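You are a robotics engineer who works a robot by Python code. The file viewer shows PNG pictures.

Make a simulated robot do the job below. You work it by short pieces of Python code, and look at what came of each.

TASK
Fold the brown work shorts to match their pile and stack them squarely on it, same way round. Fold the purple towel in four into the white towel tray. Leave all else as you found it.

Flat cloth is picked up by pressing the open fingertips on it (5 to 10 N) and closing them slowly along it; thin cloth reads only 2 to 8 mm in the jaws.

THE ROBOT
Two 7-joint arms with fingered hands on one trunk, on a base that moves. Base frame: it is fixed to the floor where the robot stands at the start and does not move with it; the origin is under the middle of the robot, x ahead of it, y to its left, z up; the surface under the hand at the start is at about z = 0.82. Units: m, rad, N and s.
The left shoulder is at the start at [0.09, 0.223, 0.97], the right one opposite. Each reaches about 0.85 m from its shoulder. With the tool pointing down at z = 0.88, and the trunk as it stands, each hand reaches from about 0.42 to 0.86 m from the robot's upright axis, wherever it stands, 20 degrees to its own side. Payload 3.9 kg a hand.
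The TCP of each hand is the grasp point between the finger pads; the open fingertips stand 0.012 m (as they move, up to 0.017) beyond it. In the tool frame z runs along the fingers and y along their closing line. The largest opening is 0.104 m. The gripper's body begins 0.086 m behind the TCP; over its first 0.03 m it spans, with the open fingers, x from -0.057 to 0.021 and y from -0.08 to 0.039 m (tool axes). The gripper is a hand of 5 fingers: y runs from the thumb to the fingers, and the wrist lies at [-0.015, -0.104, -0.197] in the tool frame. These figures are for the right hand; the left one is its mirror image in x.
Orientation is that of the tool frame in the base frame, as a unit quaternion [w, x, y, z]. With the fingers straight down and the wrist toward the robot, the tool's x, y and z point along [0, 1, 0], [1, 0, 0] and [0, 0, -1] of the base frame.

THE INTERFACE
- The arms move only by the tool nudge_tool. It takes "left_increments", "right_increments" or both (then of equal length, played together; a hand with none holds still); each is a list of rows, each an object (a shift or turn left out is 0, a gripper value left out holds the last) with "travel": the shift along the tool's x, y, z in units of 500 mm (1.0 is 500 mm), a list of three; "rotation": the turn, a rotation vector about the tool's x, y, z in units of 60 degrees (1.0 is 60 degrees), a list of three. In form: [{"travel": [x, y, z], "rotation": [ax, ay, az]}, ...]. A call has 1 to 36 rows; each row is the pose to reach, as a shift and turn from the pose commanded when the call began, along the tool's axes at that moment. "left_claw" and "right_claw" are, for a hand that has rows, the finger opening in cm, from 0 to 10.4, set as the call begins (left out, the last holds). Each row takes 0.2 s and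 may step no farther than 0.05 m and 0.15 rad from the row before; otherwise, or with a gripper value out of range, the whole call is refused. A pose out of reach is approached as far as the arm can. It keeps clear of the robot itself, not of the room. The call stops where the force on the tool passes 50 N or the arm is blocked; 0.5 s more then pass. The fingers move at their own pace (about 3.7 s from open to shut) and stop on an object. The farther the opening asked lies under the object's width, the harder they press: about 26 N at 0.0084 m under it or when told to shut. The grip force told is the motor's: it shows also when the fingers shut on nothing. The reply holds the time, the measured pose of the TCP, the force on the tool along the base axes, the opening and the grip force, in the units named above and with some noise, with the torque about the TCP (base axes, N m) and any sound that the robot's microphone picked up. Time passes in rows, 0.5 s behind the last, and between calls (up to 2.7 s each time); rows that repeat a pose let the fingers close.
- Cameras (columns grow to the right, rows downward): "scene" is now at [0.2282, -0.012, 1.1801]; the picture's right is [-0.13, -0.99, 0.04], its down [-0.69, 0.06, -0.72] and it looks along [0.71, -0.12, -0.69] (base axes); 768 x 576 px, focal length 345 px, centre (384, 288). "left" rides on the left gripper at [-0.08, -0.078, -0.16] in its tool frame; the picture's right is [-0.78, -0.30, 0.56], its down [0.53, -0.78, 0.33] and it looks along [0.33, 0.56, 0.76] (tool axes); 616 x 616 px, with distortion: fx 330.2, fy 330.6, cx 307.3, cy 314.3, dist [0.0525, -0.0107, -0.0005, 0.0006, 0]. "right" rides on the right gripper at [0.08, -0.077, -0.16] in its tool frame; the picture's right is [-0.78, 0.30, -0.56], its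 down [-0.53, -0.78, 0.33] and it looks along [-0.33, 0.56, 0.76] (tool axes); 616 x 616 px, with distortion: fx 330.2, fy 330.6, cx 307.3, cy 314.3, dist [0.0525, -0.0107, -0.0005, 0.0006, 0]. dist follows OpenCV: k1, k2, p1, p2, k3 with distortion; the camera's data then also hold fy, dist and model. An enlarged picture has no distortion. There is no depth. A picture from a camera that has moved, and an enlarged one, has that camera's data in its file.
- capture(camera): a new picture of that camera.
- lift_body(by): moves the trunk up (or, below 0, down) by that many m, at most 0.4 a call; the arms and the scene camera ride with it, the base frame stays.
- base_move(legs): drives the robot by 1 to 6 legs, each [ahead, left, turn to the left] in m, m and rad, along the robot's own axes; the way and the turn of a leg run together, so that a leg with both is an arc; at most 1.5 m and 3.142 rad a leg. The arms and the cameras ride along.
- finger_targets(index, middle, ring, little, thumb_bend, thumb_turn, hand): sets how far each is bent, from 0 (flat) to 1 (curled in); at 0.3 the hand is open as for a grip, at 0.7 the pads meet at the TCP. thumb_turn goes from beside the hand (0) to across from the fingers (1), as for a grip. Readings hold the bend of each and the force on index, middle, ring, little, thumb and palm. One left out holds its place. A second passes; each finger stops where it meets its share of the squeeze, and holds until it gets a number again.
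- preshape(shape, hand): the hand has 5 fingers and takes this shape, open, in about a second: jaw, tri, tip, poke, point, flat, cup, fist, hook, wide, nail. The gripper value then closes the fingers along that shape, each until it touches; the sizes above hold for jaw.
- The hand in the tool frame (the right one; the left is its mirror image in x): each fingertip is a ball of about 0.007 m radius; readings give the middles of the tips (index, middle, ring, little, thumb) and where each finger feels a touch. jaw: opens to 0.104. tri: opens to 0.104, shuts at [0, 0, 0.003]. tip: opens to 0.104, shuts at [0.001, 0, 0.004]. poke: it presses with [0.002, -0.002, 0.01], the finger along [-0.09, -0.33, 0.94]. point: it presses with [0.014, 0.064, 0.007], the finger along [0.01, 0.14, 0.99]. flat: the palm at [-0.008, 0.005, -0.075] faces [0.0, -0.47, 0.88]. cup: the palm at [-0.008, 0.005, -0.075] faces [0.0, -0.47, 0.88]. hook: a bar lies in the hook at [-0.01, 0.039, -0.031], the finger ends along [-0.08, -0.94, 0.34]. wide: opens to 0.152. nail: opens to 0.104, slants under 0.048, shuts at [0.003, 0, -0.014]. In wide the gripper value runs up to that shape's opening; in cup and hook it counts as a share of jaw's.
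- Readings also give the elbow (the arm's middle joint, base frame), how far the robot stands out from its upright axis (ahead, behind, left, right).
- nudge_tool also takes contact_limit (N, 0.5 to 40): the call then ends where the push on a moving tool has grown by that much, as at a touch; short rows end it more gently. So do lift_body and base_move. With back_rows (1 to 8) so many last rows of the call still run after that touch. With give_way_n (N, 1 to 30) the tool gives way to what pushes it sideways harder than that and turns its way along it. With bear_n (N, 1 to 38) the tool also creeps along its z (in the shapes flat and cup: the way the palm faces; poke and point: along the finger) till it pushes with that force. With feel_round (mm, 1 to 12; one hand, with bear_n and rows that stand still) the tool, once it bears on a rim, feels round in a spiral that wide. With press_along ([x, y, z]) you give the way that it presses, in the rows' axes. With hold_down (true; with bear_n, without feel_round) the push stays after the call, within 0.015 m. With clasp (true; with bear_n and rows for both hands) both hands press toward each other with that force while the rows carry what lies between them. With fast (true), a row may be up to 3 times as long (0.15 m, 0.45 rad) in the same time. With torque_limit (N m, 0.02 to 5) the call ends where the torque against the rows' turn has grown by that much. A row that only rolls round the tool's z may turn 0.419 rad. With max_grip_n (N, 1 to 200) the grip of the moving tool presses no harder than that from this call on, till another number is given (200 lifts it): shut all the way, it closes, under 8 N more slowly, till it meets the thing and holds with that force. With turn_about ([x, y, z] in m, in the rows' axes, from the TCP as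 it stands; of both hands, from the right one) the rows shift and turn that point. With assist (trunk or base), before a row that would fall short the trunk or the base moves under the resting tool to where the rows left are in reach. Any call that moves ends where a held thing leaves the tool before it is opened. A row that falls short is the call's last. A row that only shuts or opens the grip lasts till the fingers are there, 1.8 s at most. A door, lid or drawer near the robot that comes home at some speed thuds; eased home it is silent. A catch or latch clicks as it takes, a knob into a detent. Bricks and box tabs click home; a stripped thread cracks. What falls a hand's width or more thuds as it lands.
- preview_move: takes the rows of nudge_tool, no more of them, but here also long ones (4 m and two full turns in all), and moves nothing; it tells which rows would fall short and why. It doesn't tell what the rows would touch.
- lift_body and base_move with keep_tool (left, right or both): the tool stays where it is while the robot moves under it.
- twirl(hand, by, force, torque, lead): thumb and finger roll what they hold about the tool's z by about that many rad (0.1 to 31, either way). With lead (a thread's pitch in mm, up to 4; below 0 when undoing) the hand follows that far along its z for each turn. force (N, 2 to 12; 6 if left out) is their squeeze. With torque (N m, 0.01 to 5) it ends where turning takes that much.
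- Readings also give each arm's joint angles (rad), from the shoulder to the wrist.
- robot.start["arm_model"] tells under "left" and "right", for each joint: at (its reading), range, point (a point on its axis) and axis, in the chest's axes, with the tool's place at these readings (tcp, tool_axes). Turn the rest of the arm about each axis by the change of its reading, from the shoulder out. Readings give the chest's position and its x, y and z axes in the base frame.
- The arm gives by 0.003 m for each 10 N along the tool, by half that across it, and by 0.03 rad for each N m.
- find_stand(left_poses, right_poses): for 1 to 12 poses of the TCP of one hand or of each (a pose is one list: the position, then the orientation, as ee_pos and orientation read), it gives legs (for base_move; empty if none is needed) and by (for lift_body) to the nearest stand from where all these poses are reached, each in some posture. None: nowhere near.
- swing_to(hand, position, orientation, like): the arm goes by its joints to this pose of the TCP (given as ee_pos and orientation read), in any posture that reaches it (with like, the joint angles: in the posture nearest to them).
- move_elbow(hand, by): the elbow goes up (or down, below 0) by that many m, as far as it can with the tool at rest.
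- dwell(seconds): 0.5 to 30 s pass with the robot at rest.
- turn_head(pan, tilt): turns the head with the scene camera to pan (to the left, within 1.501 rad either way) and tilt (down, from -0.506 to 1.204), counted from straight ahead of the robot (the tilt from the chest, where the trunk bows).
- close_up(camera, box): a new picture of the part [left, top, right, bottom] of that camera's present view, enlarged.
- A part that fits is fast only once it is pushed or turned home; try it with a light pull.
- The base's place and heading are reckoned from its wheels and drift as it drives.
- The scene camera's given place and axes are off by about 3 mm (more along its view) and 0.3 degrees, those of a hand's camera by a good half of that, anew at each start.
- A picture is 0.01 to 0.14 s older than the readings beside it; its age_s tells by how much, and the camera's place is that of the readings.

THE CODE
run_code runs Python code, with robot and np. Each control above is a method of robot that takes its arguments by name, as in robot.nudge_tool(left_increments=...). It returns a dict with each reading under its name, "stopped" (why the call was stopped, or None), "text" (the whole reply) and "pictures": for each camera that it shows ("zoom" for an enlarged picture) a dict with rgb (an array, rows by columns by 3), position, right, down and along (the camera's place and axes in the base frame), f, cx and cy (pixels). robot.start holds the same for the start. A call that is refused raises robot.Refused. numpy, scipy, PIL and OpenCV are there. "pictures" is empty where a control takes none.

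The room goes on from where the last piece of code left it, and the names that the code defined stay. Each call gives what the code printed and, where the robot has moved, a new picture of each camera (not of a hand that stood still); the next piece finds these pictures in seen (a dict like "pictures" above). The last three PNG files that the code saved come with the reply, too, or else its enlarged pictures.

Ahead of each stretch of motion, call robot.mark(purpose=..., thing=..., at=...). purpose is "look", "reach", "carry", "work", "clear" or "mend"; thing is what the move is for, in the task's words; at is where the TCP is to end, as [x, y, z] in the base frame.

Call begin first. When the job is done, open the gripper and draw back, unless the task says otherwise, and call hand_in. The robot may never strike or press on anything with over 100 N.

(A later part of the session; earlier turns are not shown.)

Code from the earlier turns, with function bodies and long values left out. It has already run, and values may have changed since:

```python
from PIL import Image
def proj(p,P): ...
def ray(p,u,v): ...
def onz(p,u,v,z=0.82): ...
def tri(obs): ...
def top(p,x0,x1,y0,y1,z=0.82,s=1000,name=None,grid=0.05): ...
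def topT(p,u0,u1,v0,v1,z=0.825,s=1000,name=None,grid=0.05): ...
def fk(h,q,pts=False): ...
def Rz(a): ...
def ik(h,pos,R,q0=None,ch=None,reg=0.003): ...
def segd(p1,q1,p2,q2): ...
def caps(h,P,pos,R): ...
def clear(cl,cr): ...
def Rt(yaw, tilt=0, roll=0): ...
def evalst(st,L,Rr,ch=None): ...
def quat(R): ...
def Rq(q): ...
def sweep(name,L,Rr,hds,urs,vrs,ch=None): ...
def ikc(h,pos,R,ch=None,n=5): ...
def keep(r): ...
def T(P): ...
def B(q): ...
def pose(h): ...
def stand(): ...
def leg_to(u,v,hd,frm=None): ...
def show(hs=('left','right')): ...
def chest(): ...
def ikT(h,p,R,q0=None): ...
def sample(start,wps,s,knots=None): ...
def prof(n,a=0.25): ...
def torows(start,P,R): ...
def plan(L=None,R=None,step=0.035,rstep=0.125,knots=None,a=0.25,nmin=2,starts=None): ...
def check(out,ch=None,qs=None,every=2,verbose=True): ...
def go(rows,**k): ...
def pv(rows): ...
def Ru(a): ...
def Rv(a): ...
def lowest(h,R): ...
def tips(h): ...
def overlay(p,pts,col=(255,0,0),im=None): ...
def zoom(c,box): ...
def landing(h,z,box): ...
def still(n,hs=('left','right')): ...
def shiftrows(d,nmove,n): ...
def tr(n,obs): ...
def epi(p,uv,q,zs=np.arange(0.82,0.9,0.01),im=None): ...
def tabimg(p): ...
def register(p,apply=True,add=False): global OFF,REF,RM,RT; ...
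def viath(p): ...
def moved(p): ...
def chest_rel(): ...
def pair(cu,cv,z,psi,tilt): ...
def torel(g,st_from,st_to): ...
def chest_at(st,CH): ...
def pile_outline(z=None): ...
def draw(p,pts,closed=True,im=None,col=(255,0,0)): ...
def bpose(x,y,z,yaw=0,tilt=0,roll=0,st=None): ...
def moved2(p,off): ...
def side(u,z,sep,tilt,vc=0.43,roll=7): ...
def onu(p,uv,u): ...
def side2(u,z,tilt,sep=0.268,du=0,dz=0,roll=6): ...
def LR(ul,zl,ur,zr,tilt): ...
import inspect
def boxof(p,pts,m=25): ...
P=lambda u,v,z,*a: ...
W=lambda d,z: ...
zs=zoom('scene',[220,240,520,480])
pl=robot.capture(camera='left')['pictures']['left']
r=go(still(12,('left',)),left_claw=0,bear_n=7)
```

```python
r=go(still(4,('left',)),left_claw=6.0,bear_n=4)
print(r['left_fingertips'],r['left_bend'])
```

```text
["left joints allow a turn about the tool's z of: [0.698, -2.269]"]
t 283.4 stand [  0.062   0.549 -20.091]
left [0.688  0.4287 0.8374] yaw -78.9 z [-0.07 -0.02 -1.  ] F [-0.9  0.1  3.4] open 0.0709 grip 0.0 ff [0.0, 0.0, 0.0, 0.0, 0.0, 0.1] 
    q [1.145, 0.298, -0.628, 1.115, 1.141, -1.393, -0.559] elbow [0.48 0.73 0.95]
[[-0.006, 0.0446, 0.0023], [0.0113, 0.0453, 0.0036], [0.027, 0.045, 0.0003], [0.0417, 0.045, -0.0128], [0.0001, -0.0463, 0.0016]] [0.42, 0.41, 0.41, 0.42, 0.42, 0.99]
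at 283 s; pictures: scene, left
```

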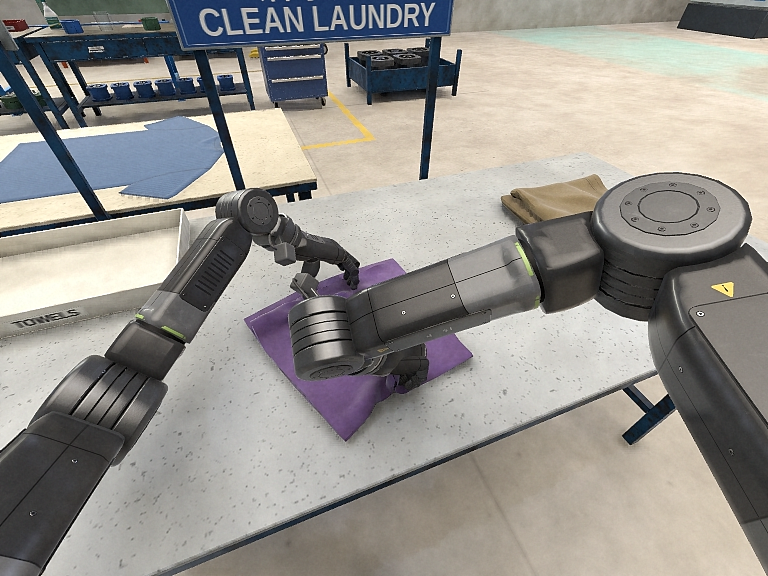

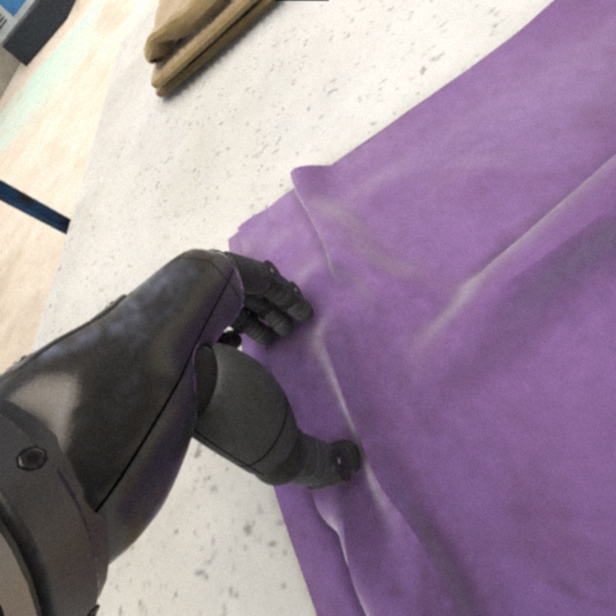

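```python
p,R=pose('left')
rows,out=plan(L=[(p+[0,0,0.011],R)],nmin=3)
r=go(rows,left_claw=7.0,max_grip_n=200)
print(r['left_fingertips'],r['left_bend'])
im,p_=landing('left',0.829,[200,200,480,560]); Image.fromarray(np.asarray(im)).save('left.png')
```

```text
["left joints allow a turn about the tool's z of: [0.698, -2.443]"]
t 284.9 stand [  0.062   0.549 -20.091]
left [0.6878 0.4293 0.8466] yaw -78.9 z [-0.07 -0.02 -1.  ] F [-0.7  0.2 -0.4] open 0.0766 grip 0.1 ff [0.0, 0.0, 0.0, 0.0, 0.0, 0.0] 
    q [1.159, 0.3, -0.627, 1.122, 1.143, -1.414, -0.545] elbow [0.48 0.73 0.95]
[[-0.0054, 0.0453, 0.0038], [0.0104, 0.0451, 0.0041], [0.0279, 0.0449, -0.0004], [0.0417, 0.045, -0.0128], [-0.0004, -0.0456, 0.0031]] [0.41, 0.41, 0.41, 0.42, 0.4, 0.99]
at 285 s; pictures: scene, left, left.png
```

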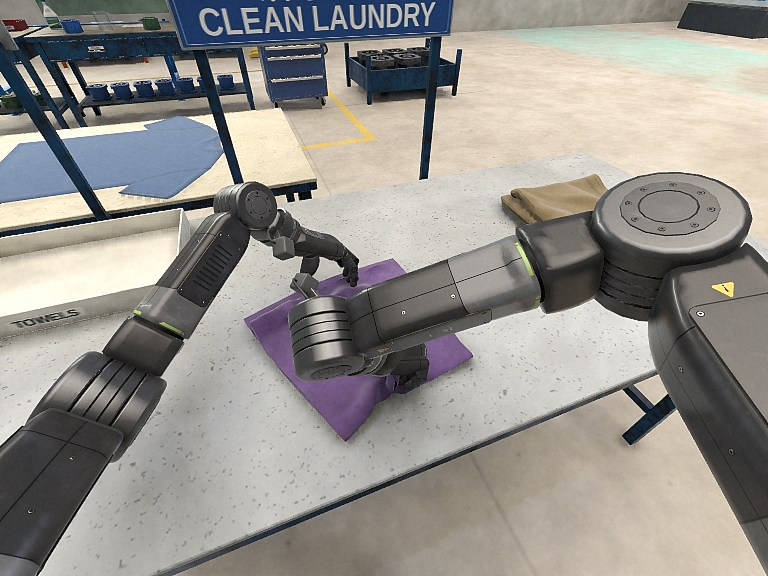

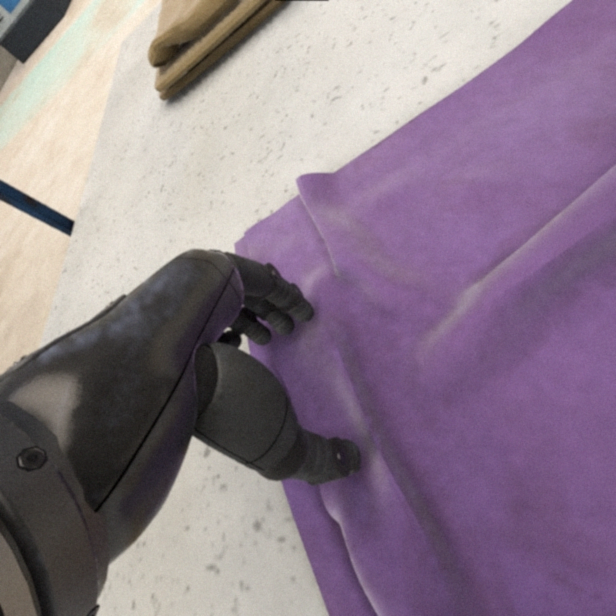

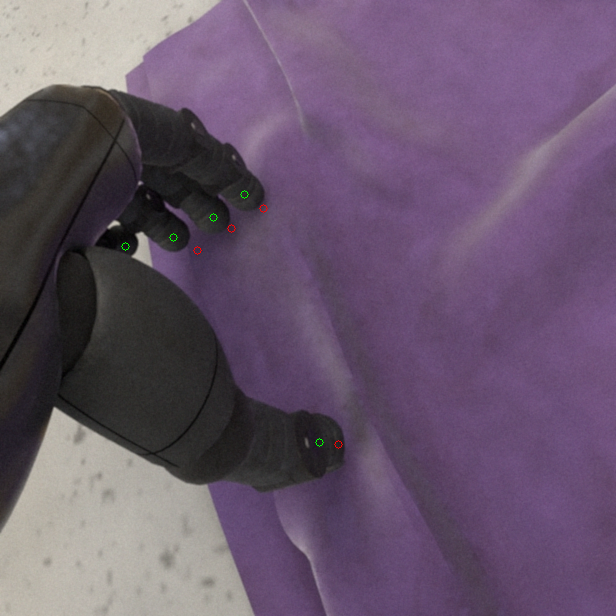

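```python
show()
r=go(still(2,('left',)),left_claw=6.5)
print(r['left_fingertips'],r['left_bend']); show(('right',))
```

```text
t 284.9 stand [  0.062   0.549 -20.091]
left [0.6878 0.4293 0.8466] yaw -78.9 z [-0.07 -0.02 -1.  ] F [-0.7  0.2 -0.4] open 0.0766 grip 0.1 ff [0.0, 0.0, 0.0, 0.0, 0.0, 0.0] 
    q [1.159, 0.3, -0.627, 1.122, 1.143, -1.414, -0.545] elbow [0.48 0.73 0.95]
right [0.4827 0.388  0.8375] yaw -77.1 z [ 0.12  0.02 -0.99] F [-0.3 -1.1  8.6] open 0.0097 grip 26.0 ff [0.0, 0.1, 0.1, 0.0, 0.2, 0.0] 
    q [1.827, 0.068, -1.92, 1.792, -1.871, 1.761, -0.387] elbow [0.33 0.21 1.14]
["left joints allow a turn about the tool's z of: [0.698, -2.443]"]
t 288.1 stand [  0.062   0.549 -20.091]
left [0.6878 0.4292 0.8466] yaw -78.9 z [-0.07 -0.02 -1.  ] F [-0.7  0.3 -0.1] open 0.0653 grip 0.1 ff [0.1, 0.0, 0.0, 0.0, 0.0, 0.0] 
    q [1.159, 0.3, -0.627, 1.122, 1.143, -1.414, -0.546] elbow [0.48 0.73 0.95]
[[-0.0057, 0.0392, 0.0034], [0.0114, 0.0391, 0.0039], [0.0278, 0.0403, 0.0], [0.0416, 0.0406, -0.0116], [-0.0007, -0.0395, 0.002]] [0.45, 0.45, 0.45, 0.45, 0.45, 0.99]
t 288.1 stand [  0.062   0.549 -20.091]
right [0.4827 0.3881 0.8374] yaw -77.1 z [ 0.12  0.02 -0.99] F [-0.2 -1.2  8.7] open 0.0097 grip 26.0 ff [0.1, 0.0, 0.0, 0.1, 0.0, 0.0] 
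    q [1.827, 0.068, -1.92, 1.792, -1.871, 1.761, -0.387] elbow [0.33 0.21 1.14]
at 288 s; pictures: scene, left
```

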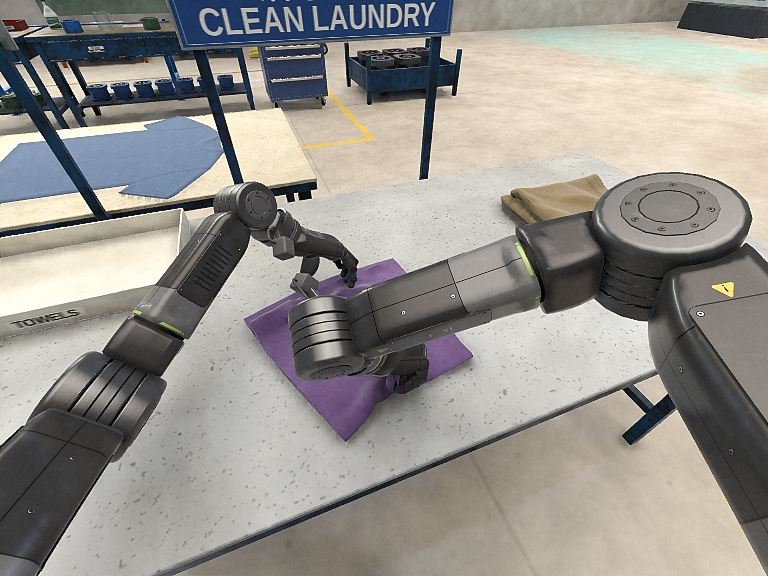

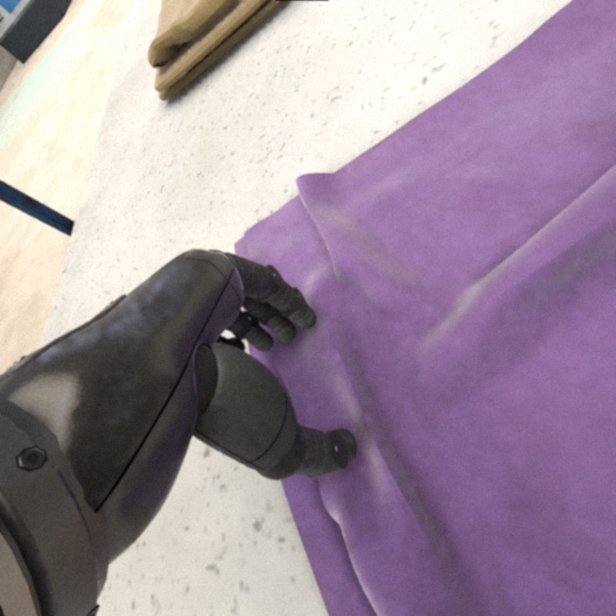

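```python
robot.mark(purpose='work',thing='purple towel',at=B(np.array([0.687,0.429,0.837])).tolist())
rows,out=plan(L=[P(0.687,0.429,0.837,-79,0,-4)],nmin=3)
r=go(rows)
r=go(still(13,('left',)),left_claw=0,bear_n=7)
print(r['left_fingertips'],r['left_bend']); show(('right',))
```

```text
["left joints allow a turn about the tool's z of: [0.698, -2.443]"]
t 288.9 stand [  0.062   0.549 -20.091]
left [0.6876 0.4294 0.8385] yaw -78.9 z [-0.07 -0.01 -1.  ] F [-0.5  0.7  2.4] open 0.0655 grip 0.0 ff [0.1, 0.0, 0.0, 0.0, 0.0, 0.0] 
    q [1.148, 0.298, -0.632, 1.119, 1.134, -1.401, -0.552] elbow [0.48 0.73 0.95]
["left joints allow a turn about the tool's z of: [0.698, -2.443]"]
t 294.7 stand [  0.062   0.549 -20.091]
left [0.687  0.4282 0.8375] yaw -79.0 z [-0.06 -0.01 -1.  ] F [-2.1 -0.4  6.9] open 0.0 grip 25.8 ff [0.0, 0.1, 0.0, 0.0, 0.0, 0.1] 
    q [1.147, 0.295, -0.632, 1.115, 1.134, -1.396, -0.557] elbow [0.48 0.73 0.95]
[[-0.0061, 0.0032, 0.0041], [0.011, 0.0017, 0.0038], [0.028, -0.0004, 0.0011], [0.0429, 0.0407, -0.0117], [-0.0015, -0.0171, 0.0035]] [0.7, 0.71, 0.71, 0.45, 0.62, 1.0]
t 294.7 stand [  0.062   0.549 -20.091]
right [0.4826 0.3881 0.8375] yaw -77.1 z [ 0.12  0.02 -0.99] F [ 0.4 -0.9  8.3] open 0.0097 grip 26.1 ff [0.0, 0.0, 0.0, 0.0, 0.1, 0.0] 
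    q [1.827, 0.068, -1.92, 1.791, -1.873, 1.758, -0.389] elbow [0.33 0.21 1.14]
at 295 s; pictures: scene, left
```

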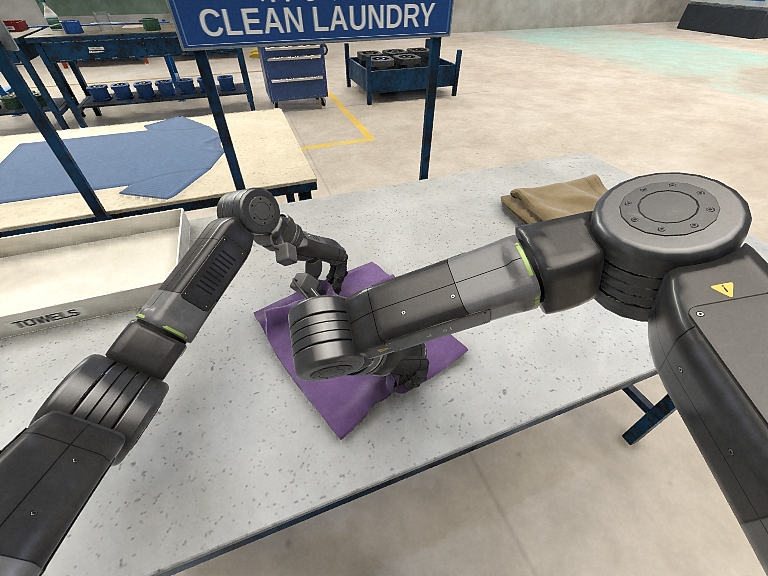

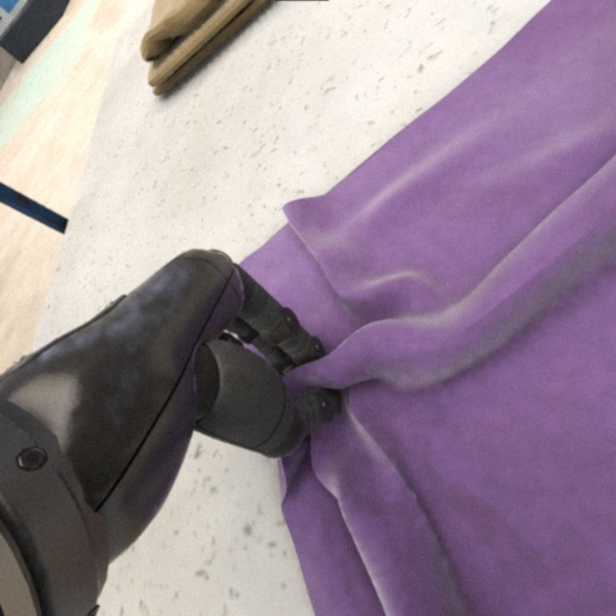

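```python
(pL,RL),(pR,RR)=pose('left'),pose('right')
d=pL-pR; psi0=np.degrees(np.arctan2(d[1],d[0]))-90; half=np.linalg.norm(d[:2])/2; cc=(pL+pR)/2
RL2=Rz(np.radians(-psi0))@RL; RR2=Rz(np.radians(-psi0))@RR
print(psi0,half,cc)
a,b=pair(cc[0],cc[1],0.985,psi0,0)
rows,out=plan(L=[a],R=[b],nmin=10,a=0.3)
check(out); t=robot.preview_move(**rows)['text']; print(t[:60])
if 'fall short' not in t:
    robot.mark(purpose='work',thing='purple towel',at=B(a[0]).tolist())
    r=go(rows); print(r['left_fingertips'],r['right_fingertips'])
    zs=zoom('scene',[220,200,520,460]); Image.fromarray(zs['rgb']).save('z.png')
```

```text
-78.88212461110416 0.10417707281355154 [0.5848 0.4081 0.8375]
rows 10 short {'left': np.float64(0.0), 'right': np.float64(0.0)} clear 0.002 elbow z 0.95 {'left': array([ 1.41,  0.27, -0.6 ,  1.08,  1.19, -1.61, -0.44]), 'right': array([ 2.07,  0.12, -1.71,  1.77, -1.65,  1.92, -0.56])}
every row is in reach
left fingertips at the last pose, as n
["left joints allow a turn about the tool's z of: [0.698, -2.443]", "right joints allow a turn about the tool's z of: [4.189, -2.094]"]
t 297.2 stand [  0.062   0.549 -20.091]
left [0.6877 0.429  0.9796] yaw -78.9 z [-0.07 -0.01 -1.  ] F [-0.6  0.1 -0.7] open 0.0 grip 25.5 ff [0.0, 0.0, 0.0, 0.0, 0.1, 0.0] 
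    q [1.398, 0.274, -0.59, 1.105, 1.185, -1.62, -0.433] elbow [0.5  0.71 1.02]
right [0.4827 0.3877 0.9808] yaw -77.1 z [ 0.12  0.02 -0.99] F [ 0.2  0.4 -0.7] open 0.0056 grip 25.6 ff [0.0, 0.0, 0.1, 0.1, 0.0, 0.1] 
    q [2.169, 0.105, -1.808, 1.784, -1.56, 1.805, -0.541] elbow [0.3  0.21 1.25]
[[-0.0061, 0.0032, 0.0041], [0.011, 0.0017, 0.0038], [0.028, -0.0004, 0.0011], [0.0429, 0.0407, -0.0117], [-0.0015, -0.0161, 0.0033]] [[0.0123, 0.0126, 0.0049], [-0.01, 0.0119, 0.0051], [-0.0273, 0.006, -0.0016], [-0.0424, 0.0064, -0.012], [0.0069, -0.0075, 0.0011]]
at 297 s; pictures: scene, right, left, z.png
```

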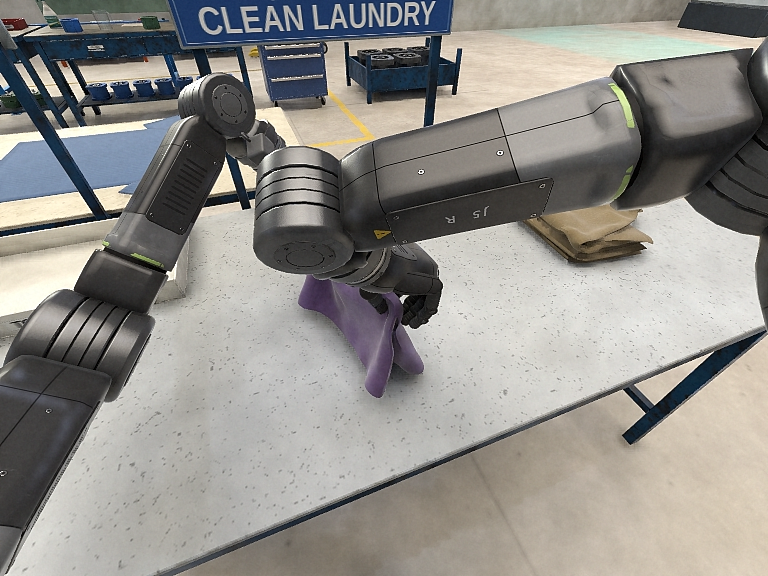

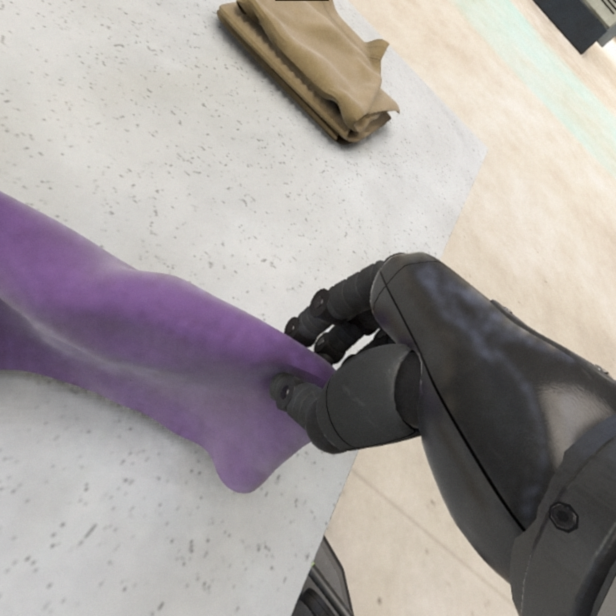

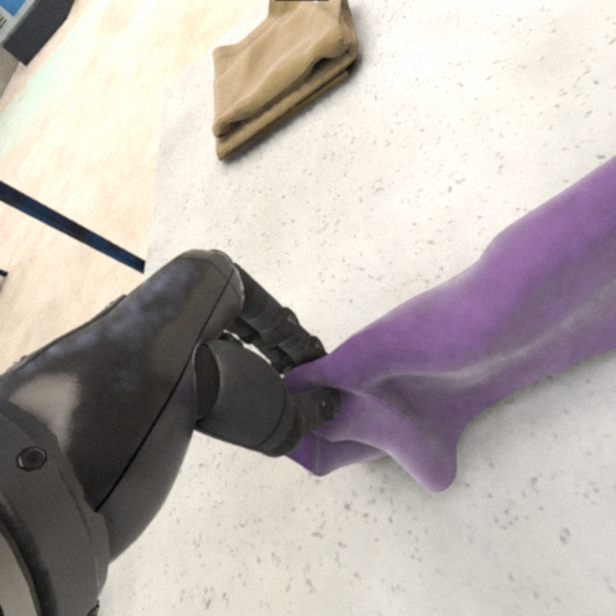

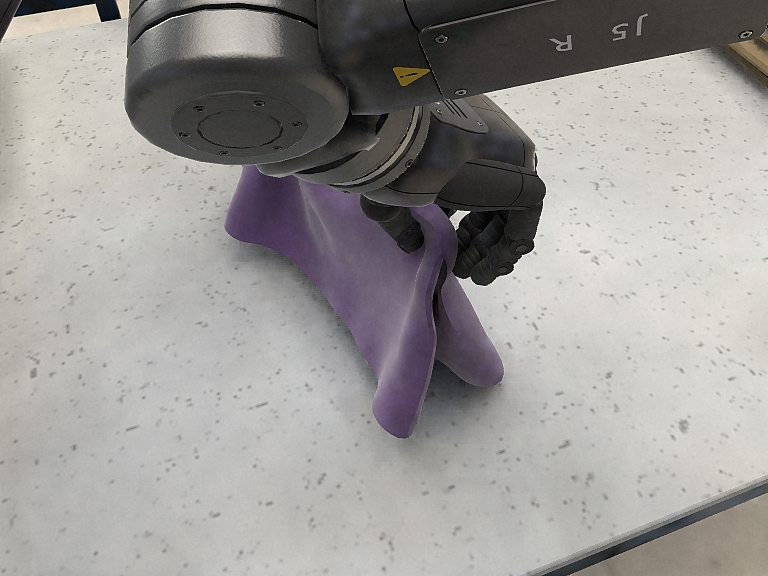

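```python
s_=np.linspace(0,1,7)[1:]
wp=[pair(cc[0]+(0.745-cc[0])*s, cc[1]+(0.385-cc[1])*s, 0.985+(1.085-0.985)*(1-(1-s)**1.8), psi0+(-22-psi0)*s, 18*s) for s in s_]
rows,out=plan(L=[w[0] for w in wp],R=[w[1] for w in wp],nmin=14,a=0.3)
q=check(out); t=robot.preview_move(**rows)['text']; print(t[:60])
st2=(0.17,0.85,2.0); st1=stand()
for g in wp[-1]: print(np.round(torel(g,st1,st2)[0],3))
for name,g in(('a',pair(1.01,0.925,1.0,0,40)),('b',pair(0.94,0.925,0.92,0,32)),('c',pair(0.865,0.925,0.865,0,20))):
    sweep(name,g[0],g[1],[2],[0.17],[0.85],chest_rel())
```

```text
rows 14 short {'left': np.float64(0.0), 'right': np.float64(0.0)} clear 0.002 elbow z 1.02 {'left': array([ 1.44,  0.37, -0.58,  1.35,  0.57, -1.46,  0.44]), 'right': array([ 2.12,  0.28, -1.84,  1.26, -1.94,  0.97, -1.93])}
every row is in reach
left fingertips at the last pose, as n
[0.864 1.059 1.085]
[0.865 0.851 1.085]
a 2 0.17  | 0.85:   0   0    2
b 2 0.17  | 0.85:   0   0    2
c 2 0.17  | 0.85:   0   0    2
at 298 s; pictures: scene
```

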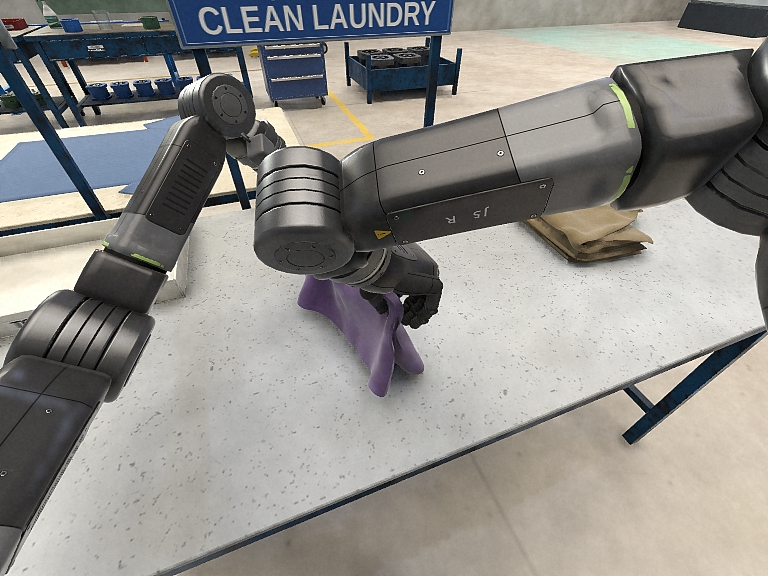

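```python
robot.mark(purpose='carry',thing='purple towel',at=B(np.array([0.87,1.03,1.085])).tolist())
r=go(rows)
if not r['stopped']:
    r=keep(robot.base_move(legs=[leg_to(0.17,0.84,2)])); show()
    ps=robot.capture(camera='scene')['pictures']['scene']; register(ps); show()
    print(r['left_fingertips'],r['right_fingertips'])
    zs=zoom('scene',[200,160,560,430]); Image.fromarray(zs['rgb']).save('z.png')
```

```text
["left joints allow a turn about the tool's z of: [1.396, -1.571]", "right joints allow a turn about the tool's z of: [1.222, -0.524]"]
t 301.9 stand [  0.062   0.549 -20.091]
left [0.783  0.4817 1.0855] yaw -22.4 z [ 0.26 -0.18 -0.95] F [-0.7 -0.2  0. ] open 0.0 grip 26.3 ff [0.1, 0.1, 0.0, 0.0, 0.1, 0.0] 
    q [1.436, 0.382, -0.581, 1.374, 0.583, -1.466, 0.452] elbow [0.51 0.75 1.04]
right [0.7055 0.2875 1.0855] yaw -20.3 z [ 0.34  0.01 -0.94] F [ 0.1  0.3 -0.5] open 0.0034 grip 26.1 ff [0.0, 0.0, 0.0, 0.0, 0.1, 0.1] 
    q [2.105, 0.295, -1.796, 1.281, -1.976, 0.997, -1.929] elbow [0.28 0.15 1.22]
t 304.5 stand [0.175 0.846 2.656]
left [0.8604 1.0622 1.0849] yaw 1.2 z [ 0.31 -0.06 -0.95] F [-0.3 -0.3  0. ] open 0.0 grip 25.9 ff [0.0, 0.0, 0.0, 0.0, 0.1, 0.2] 
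    q [1.435, 0.382, -0.581, 1.375, 0.578, -1.47, 0.459] elbow [0.5  1.2  1.04]
right [0.8656 0.8533 1.0851] yaw 2.9 z [ 0.31  0.13 -0.94] F [-0.2  0.6 -0.5] open 0.0032 grip 25.6 ff [0.0, 0.1, 0.1, 0.0, 0.0, 0.0] 
    q [2.105, 0.291, -1.798, 1.279, -1.974, 0.998, -1.93] elbow [0.52 0.56 1.22]
register: du,dv (mm) [ 4.  -8.3] deg -0.83 score 0.49 n 40000
t 304.5 stand [0.181 0.845 1.827]
left [0.8691 1.0511 1.0849] yaw 0.4 z [ 0.31 -0.06 -0.95] F [-0.3 -0.3  0. ] open 0.0 grip 25.9 ff [0.0, 0.0, 0.0, 0.0, 0.1, 0.2] 
    q [1.435, 0.382, -0.581, 1.375, 0.578, -1.47, 0.459] elbow [0.51 1.19 1.04]
right [0.8713 0.8421 1.0851] yaw 2.1 z [ 0.31  0.13 -0.94] F [-0.2  0.6 -0.5] open 0.0032 grip 25.6 ff [0.0, 0.1, 0.1, 0.0, 0.0, 0.0] 
    q [2.105, 0.291, -1.798, 1.279, -1.974, 0.998, -1.93] elbow [0.53 0.56 1.22]
[[-0.0061, 0.0031, 0.0042], [0.0116, 0.003, 0.0046], [0.0275, 0.0006, 0.0017], [0.0429, 0.0407, -0.0117], [0.0032, -0.0145, 0.0024]] [[0.0044, 0.0149, 0.0054], [-0.0112, 0.0063, 0.0033], [-0.0265, 0.0034, -0.0018], [-0.0422, 0.0038, -0.012], [0.0093, -0.0058, 0.0005]]
at 306 s; pictures: scene, right, left, z.png
```

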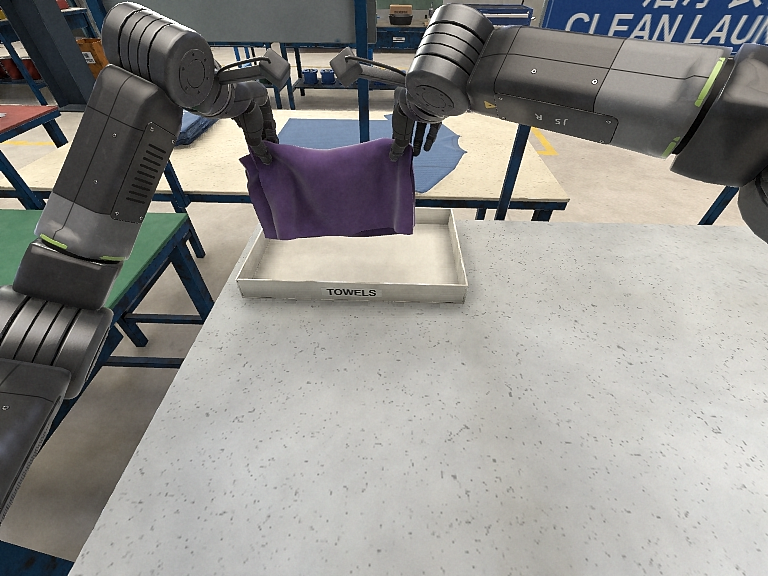

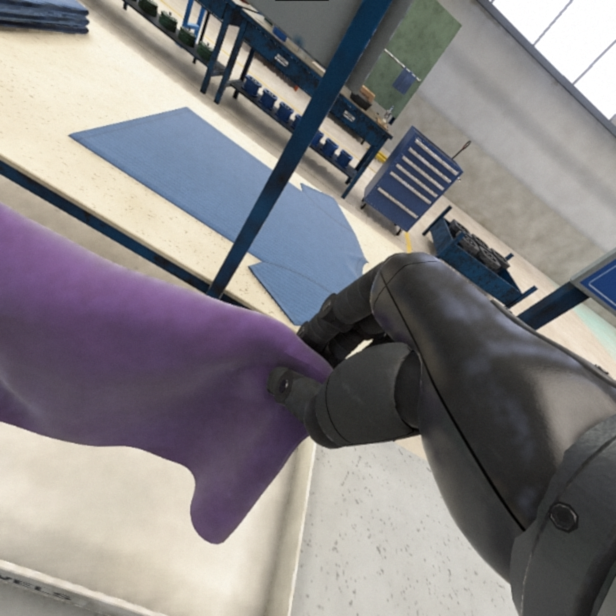

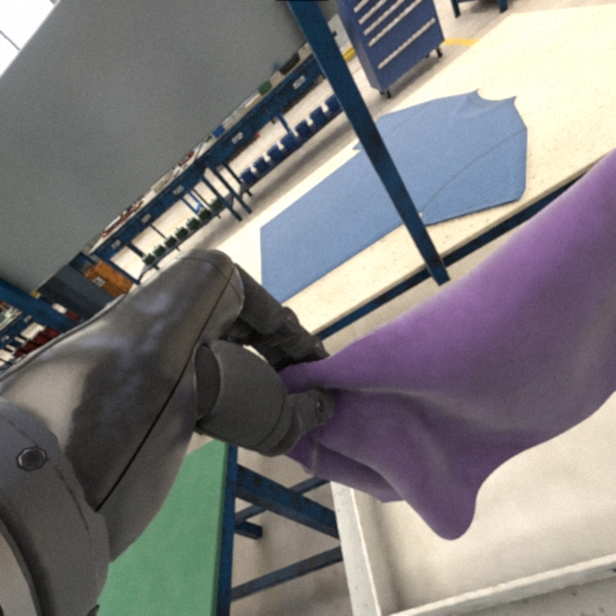

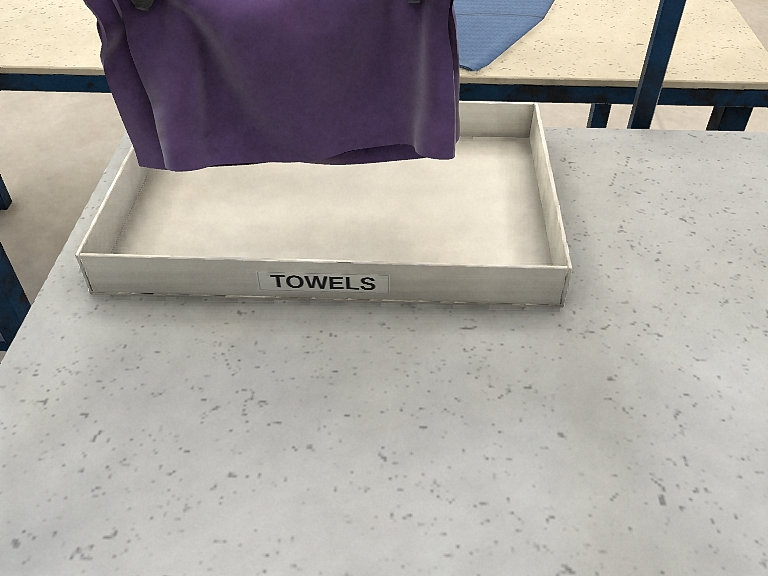

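```python
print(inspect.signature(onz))
for n,xy in(('NL',(77,254)),('NR',(571,268)),('FR',(538,103))):
    print(n,np.round(T(onz(zs,*xy,0.87)),3))
for n,xy in(('bNL',(90,293)),('bNR',(563,306)),('floorFR',(529,137))):
    print(n,np.round(T(onz(zs,*xy,0.822)),3))
tr('Lflute',[(seen['left'],452,537),(zs,180,170)])
tr('Rflute',[(seen['right'],215,543),(zs,440,159)])
tr('Lcorner',[(seen['left'],384,502),(zs,139,165)])
print(tips('left'),tips('right'))
for tl in(20,30,40):
    a,b=pair(0.865,0.925,0.86,0,tl); print(tl,lowest('left',a[1]),lowest('right',b[1]))
```

```text
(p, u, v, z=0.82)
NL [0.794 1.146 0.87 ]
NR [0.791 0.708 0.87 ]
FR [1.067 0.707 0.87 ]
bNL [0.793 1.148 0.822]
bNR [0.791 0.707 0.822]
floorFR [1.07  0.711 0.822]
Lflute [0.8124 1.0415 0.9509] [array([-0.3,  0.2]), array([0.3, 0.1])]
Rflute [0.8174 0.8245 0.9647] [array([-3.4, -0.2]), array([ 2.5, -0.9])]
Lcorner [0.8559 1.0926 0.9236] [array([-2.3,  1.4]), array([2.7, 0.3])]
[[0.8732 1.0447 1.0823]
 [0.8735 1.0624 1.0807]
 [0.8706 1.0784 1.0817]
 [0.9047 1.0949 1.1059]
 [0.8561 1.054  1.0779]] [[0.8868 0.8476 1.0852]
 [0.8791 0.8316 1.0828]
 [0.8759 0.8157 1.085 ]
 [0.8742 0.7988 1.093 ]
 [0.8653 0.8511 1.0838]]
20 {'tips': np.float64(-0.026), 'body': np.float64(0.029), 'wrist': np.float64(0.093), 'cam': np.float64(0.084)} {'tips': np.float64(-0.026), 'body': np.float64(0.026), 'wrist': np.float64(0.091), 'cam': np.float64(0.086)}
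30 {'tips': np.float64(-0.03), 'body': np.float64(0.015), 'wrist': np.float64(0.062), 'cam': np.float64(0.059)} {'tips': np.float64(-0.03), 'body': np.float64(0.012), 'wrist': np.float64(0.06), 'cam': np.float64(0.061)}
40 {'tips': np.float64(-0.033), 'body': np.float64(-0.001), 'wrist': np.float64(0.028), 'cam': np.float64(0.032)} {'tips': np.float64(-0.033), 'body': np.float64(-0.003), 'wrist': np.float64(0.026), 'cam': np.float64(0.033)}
at 306 s; pictures: none, as the robot has not moved
```

```python
key=np.array([[0.87,0.9466,1.085,18,1.0],[0.945,0.932,1.07,26,0.5],[0.997,0.923,1.03,32,0],[0.998,0.922,0.995,32,0],[0.96,0.922,0.975,31,0],[0.915,0.922,0.94,28,0],[0.877,0.922,0.902,23,0],[0.852,0.922,0.872,19,0]])
wp=[pair(k[0],k[1],k[2],k[4],k[3]) for k in key[1:]]
rows,out=plan(L=[w[0] for w in wp],R=[w[1] for w in wp],knots=[0,0.15,0.29,0.4,0.53,0.69,0.85,1],nmin=24,a=0.15)
q=check(out); t=robot.preview_move(**rows)['text']; print(t[:900])
print(np.round(np.linalg.norm(out['left'][0]-out['right'][0],axis=1),4))
```

```text
rows 24 short {'left': np.float64(0.0), 'right': np.float64(0.0)} clear 0.002 elbow z 0.91 {'left': array([ 0.97,  0.43, -0.65,  1.54,  0.35, -1.15,  0.61]), 'right': array([ 1.75,  0.39, -1.91,  1.49, -2.54,  0.91, -1.5 ])}
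every row is in reach
left fingertips at the last pose, as now bent (base frame): [[1.12, 0.743, 0.87], [1.126, 0.76, 0.868], [1.128, 0.776, 0.869], [1.165, 0.782, 0.894], [1.106, 0.757, 0.865]]
right fingertips at the last pose, as now bent (base frame): [[1.076, 0.553, 0.873], [1.064, 0.539, 0.87], [1.056, 0.524, 0.872], [1.05, 0.509, 0.88], [1.056, 0.561, 0.87]]
[0.209  0.2088 0.2087 0.2085 0.2083 0.2083 0.2083 0.2084 0.2084 0.2084 0.2084 0.2084 0.2084 0.2084 0.2084 0.2084 0.2084 0.2084 0.2084 0.2084 0.2084
 0.2084 0.2084 0.2084]
at 306 s; pictures: scene
```

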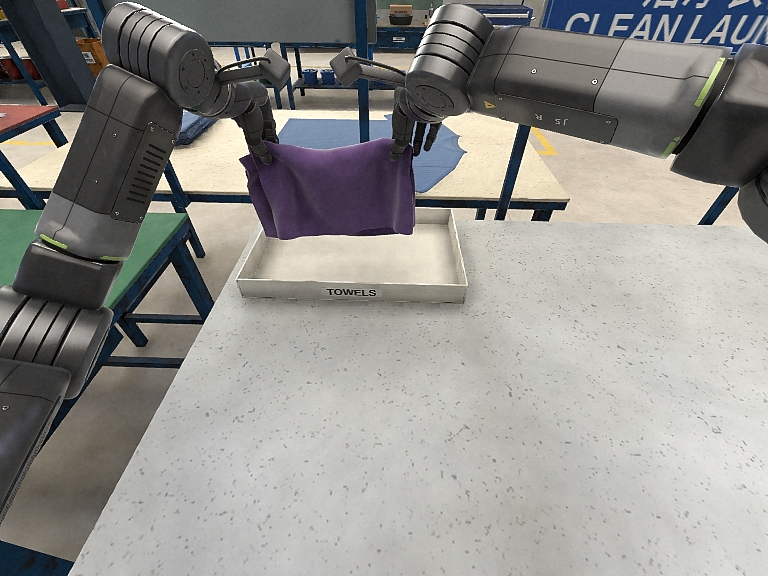

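```python
wp=[pair(k[0],k[1],k[2],k[4],k[3]) for k in [key[1],[0.992,0.923,1.035,32,0],[0.999,0.922,1.005,32,0]]]
rows,out=plan(L=[w[0] for w in wp],R=[w[1] for w in wp],knots=[0,0.42,0.78,1],nmin=10,a=0.3)
robot.mark(purpose='carry',thing='purple towel',at=B(pair(0.852,0.922,0.872,0,19)[0][0]).tolist())
r=go(rows); print(r['left_fingertips'],r['right_fingertips'])
zs=zoom('scene',[220,140,500,350]); Image.fromarray(zs['rgb']).save('z.png')
```

```text
["left joints allow a turn about the tool's z of: [0.698, -0.873]", "right joints allow a turn about the tool's z of: [0.698, -0.175]"]
t 308.6 stand [0.181 0.845 1.827]
left [0.9993 1.0245 1.0052] yaw -0.4 z [ 0.53 -0.07 -0.85] F [-0.3 -0.1  0.1] open 0.0 grip 26.0 ff [0.1, 0.1, 0.1, 0.0, 0.1, 0.0] 
    q [1.393, 0.187, -0.628, 0.857, 0.379, -0.791, 0.389] elbow [0.53 1.13 1.02]
right [0.999  0.8168 1.0047] yaw 2.0 z [ 0.53  0.12 -0.84] F [ 0.   0.3 -0.5] open 0.0022 grip 25.8 ff [0.0, 0.0, 0.0, 0.1, 0.0, 0.0] 
    q [1.834, 0.147, -1.873, 0.812, -2.327, 0.581, -1.866] elbow [0.55 0.6  1.14]
[[-0.0063, 0.0037, 0.005], [0.0119, 0.0025, 0.0062], [0.0275, 0.0006, 0.0017], [0.0429, 0.0407, -0.0117], [0.0032, -0.0145, 0.0024]] [[0.0038, 0.0151, 0.0058], [-0.0133, 0.005, 0.0034], [-0.0265, 0.0034, -0.0018], [-0.0422, 0.0038, -0.012], [0.0089, -0.0045, 0.0006]]
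at 309 s; pictures: scene, right, left, z.png
```

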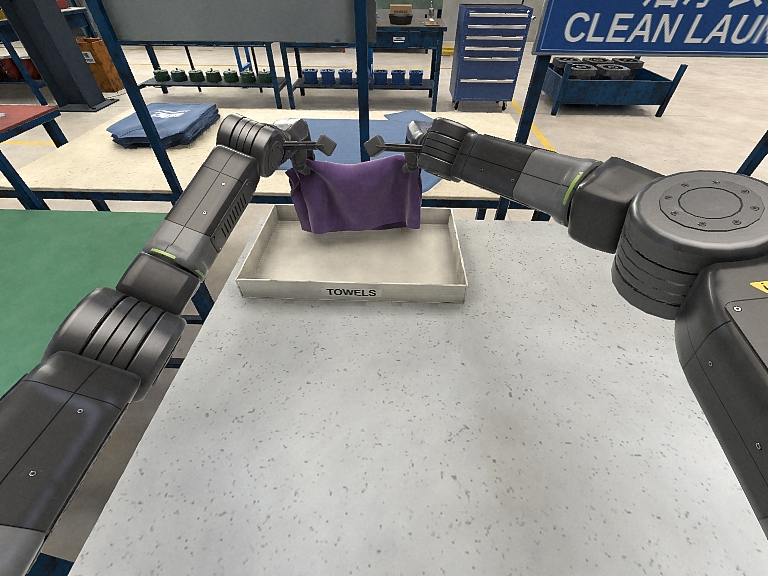

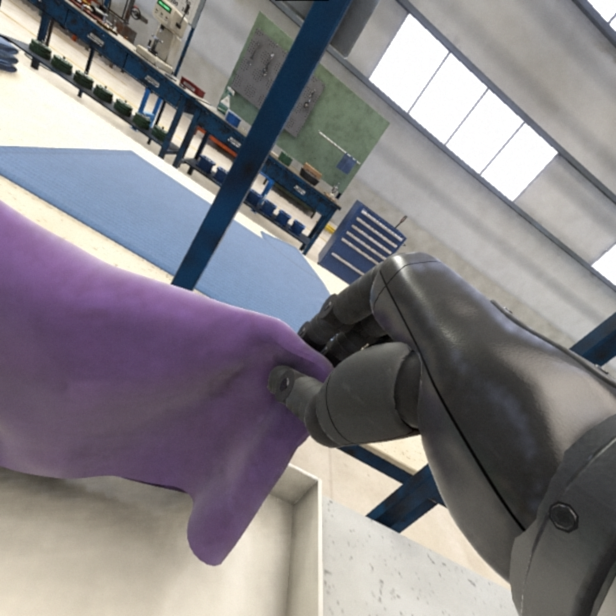

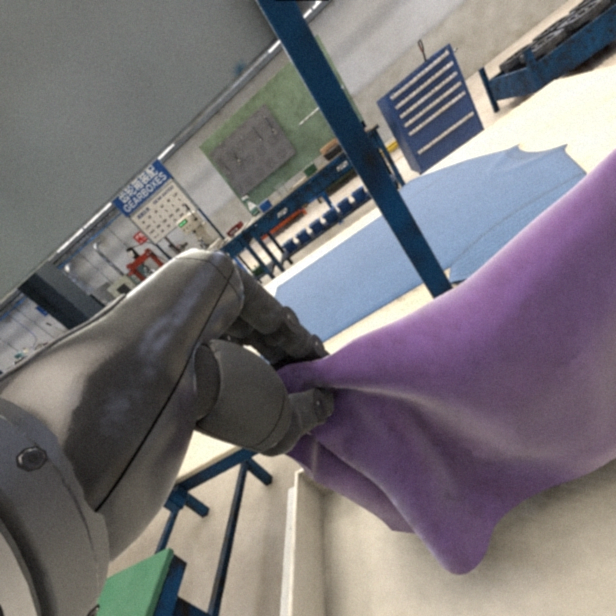

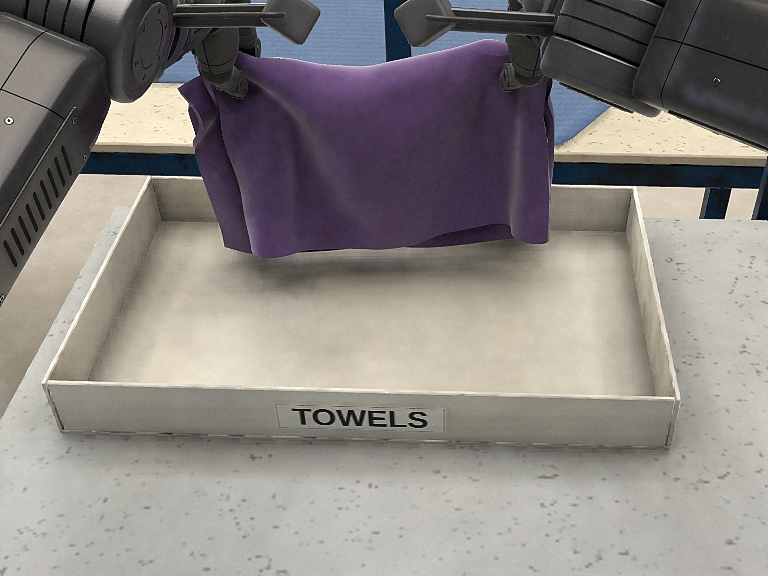

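```python
ks=[[0.99,0.922,0.99,32,0],[0.958,0.922,0.973,31,0],[0.915,0.922,0.939,28,0],[0.877,0.922,0.901,23,0],[0.852,0.922,0.872,19,0]]
wp=[pair(k[0],k[1],k[2],k[4],k[3]) for k in ks]
rows,out=plan(L=[w[0] for w in wp],R=[w[1] for w in wp],knots=[0,0.1,0.28,0.54,0.8,1],nmin=15,a=0.2)
check(out)
r=go(rows); print(r['left_fingertips'],r['right_fingertips'])
zs=zoom('scene',[220,160,500,370]); Image.fromarray(zs['rgb']).save('z.png')
```

```text
rows 15 short {'left': np.float64(0.0), 'right': np.float64(0.0)} clear 0.002 elbow z 0.90 {'left': array([ 0.96,  0.41, -0.63,  1.54,  0.34, -1.15,  0.59]), 'right': array([ 1.75,  0.39, -1.9 ,  1.49, -2.55,  0.91, -1.5 ])}
["left joints allow a turn about the tool's z of: [1.92, -2.094]", "right joints allow a turn about the tool's z of: [1.745, -0.873]"]
t 313.9 stand [0.181 0.845 1.827]
left [0.8524 1.0267 0.8721] yaw -0.2 z [ 0.33 -0.07 -0.94] F [ 0.  -0.1  0.1] open 0.0 grip 25.8 ff [0.0, 0.0, 0.1, 0.0, 0.0, 0.0] 
    q [0.958, 0.422, -0.632, 1.55, 0.351, -1.145, 0.595] elbow [0.45 1.2  0.91]
right [0.852  0.8188 0.873 ] yaw 1.9 z [ 0.32  0.13 -0.94] F [0.1 0.6 0. ] open 0.0013 grip 26.1 ff [0.0, 0.0, 0.1, 0.1, 0.0, 0.0] 
    q [1.751, 0.396, -1.901, 1.499, -2.546, 0.911, -1.501] elbow [0.54 0.52 1.11]
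[[-0.0064, 0.0025, 0.0035], [0.0121, 0.003, 0.0047], [0.0275, 0.0006, 0.0017], [0.0429, 0.0407, -0.0117], [0.0042, -0.016, 0.0035]] [[0.0069, 0.0147, 0.0054], [-0.0133, 0.005, 0.0034], [-0.0265, 0.0034, -0.0018], [-0.0417, 0.0026, -0.0118], [0.0105, -0.0077, 0.0012]]
at 314 s; pictures: scene, right, left, z.png
```

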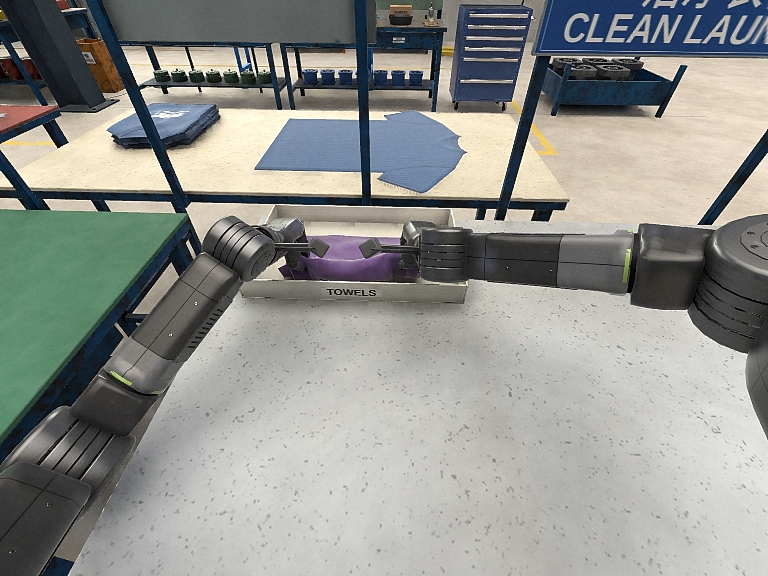

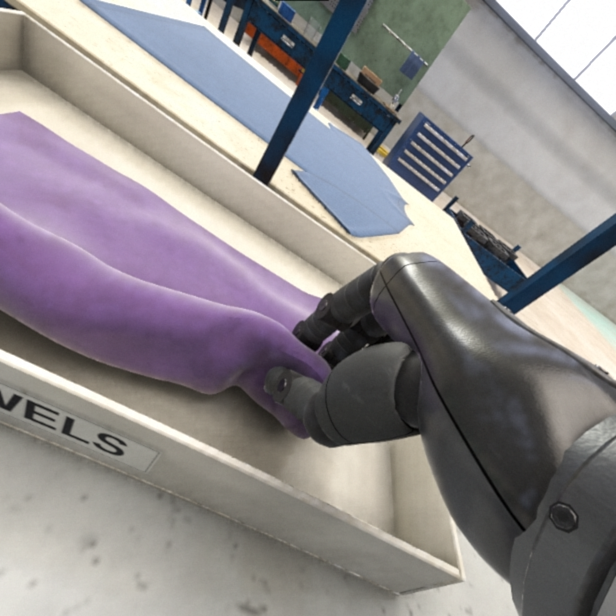

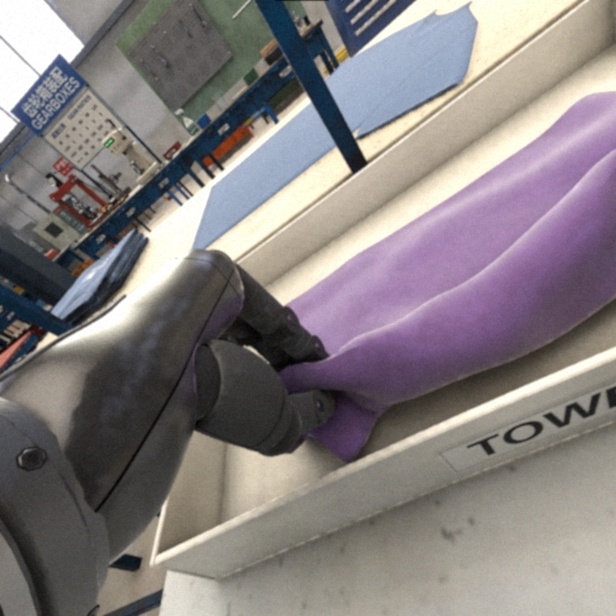

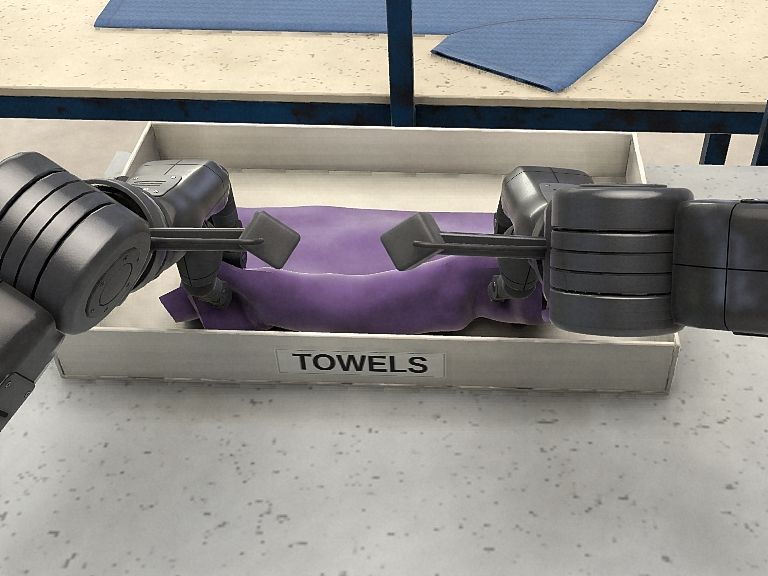

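```python
ks=[[0.851,0.922,0.871,0,18],[0.849,0.922,0.873,0,14],[0.842,0.922,0.889,0,8],[0.826,0.922,0.915,0,8],[0.80,0.922,0.96,0,10]]
wp=[pair(*k) for k in ks]
rows,out=plan(L=[w[0] for w in wp],R=[w[1] for w in wp],knots=[0,0.25,0.45,0.63,0.8,1],nmin=15,a=0.1)
check(out); t=robot.preview_move(**rows)['text']; print(t[:60])
if 'fall short' not in t:
    robot.mark(purpose='clear',thing='purple towel',at=B(wp[-1][0][0]).tolist())
    r=go(rows,left_claw=3.0,right_claw=3.0)
    zs=zoom('scene',[220,160,500,370]); Image.fromarray(zs['rgb']).save('z.png')
```

```text
rows 15 short {'left': np.float64(0.0), 'right': np.float64(0.0)} clear 0.002 elbow z 0.91 {'left': array([ 1.13,  0.44, -0.59,  1.68,  0.54, -1.56,  0.59]), 'right': array([ 1.95,  0.45, -1.83,  1.63, -2.13,  1.06, -1.7 ])}
every row is in reach
left fingertips at the last pose, as n
["left joints allow a turn about the tool's z of: [2.094, -0.873]", "right joints allow a turn about the tool's z of: [1.92, -0.698]"]
t 317.4 stand [0.181 0.845 1.827]
left [0.7994 1.0259 0.9595] yaw -0.3 z [ 0.17 -0.06 -0.98] F [-0.2 -0.1  0.2] open 0.0309 grip 0.0 ff [0.1, 0.0, 0.0, 0.1, 0.0, 0.0] 
    q [1.136, 0.445, -0.597, 1.688, 0.548, -1.564, 0.6] elbow [0.47 1.21 0.95]
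right [0.7996 0.8178 0.9595] yaw 1.7 z [ 0.17  0.13 -0.98] F [ 0.2  0.4 -0.2] open 0.0309 grip 0.1 ff [0.1, 0.1, 0.0, 0.0, 0.0, 0.0] 
    q [1.979, 0.447, -1.857, 1.641, -2.122, 1.044, -1.679] elbow [0.53 0.51 1.18]
at 317 s; pictures: scene, right, left, z.png
```

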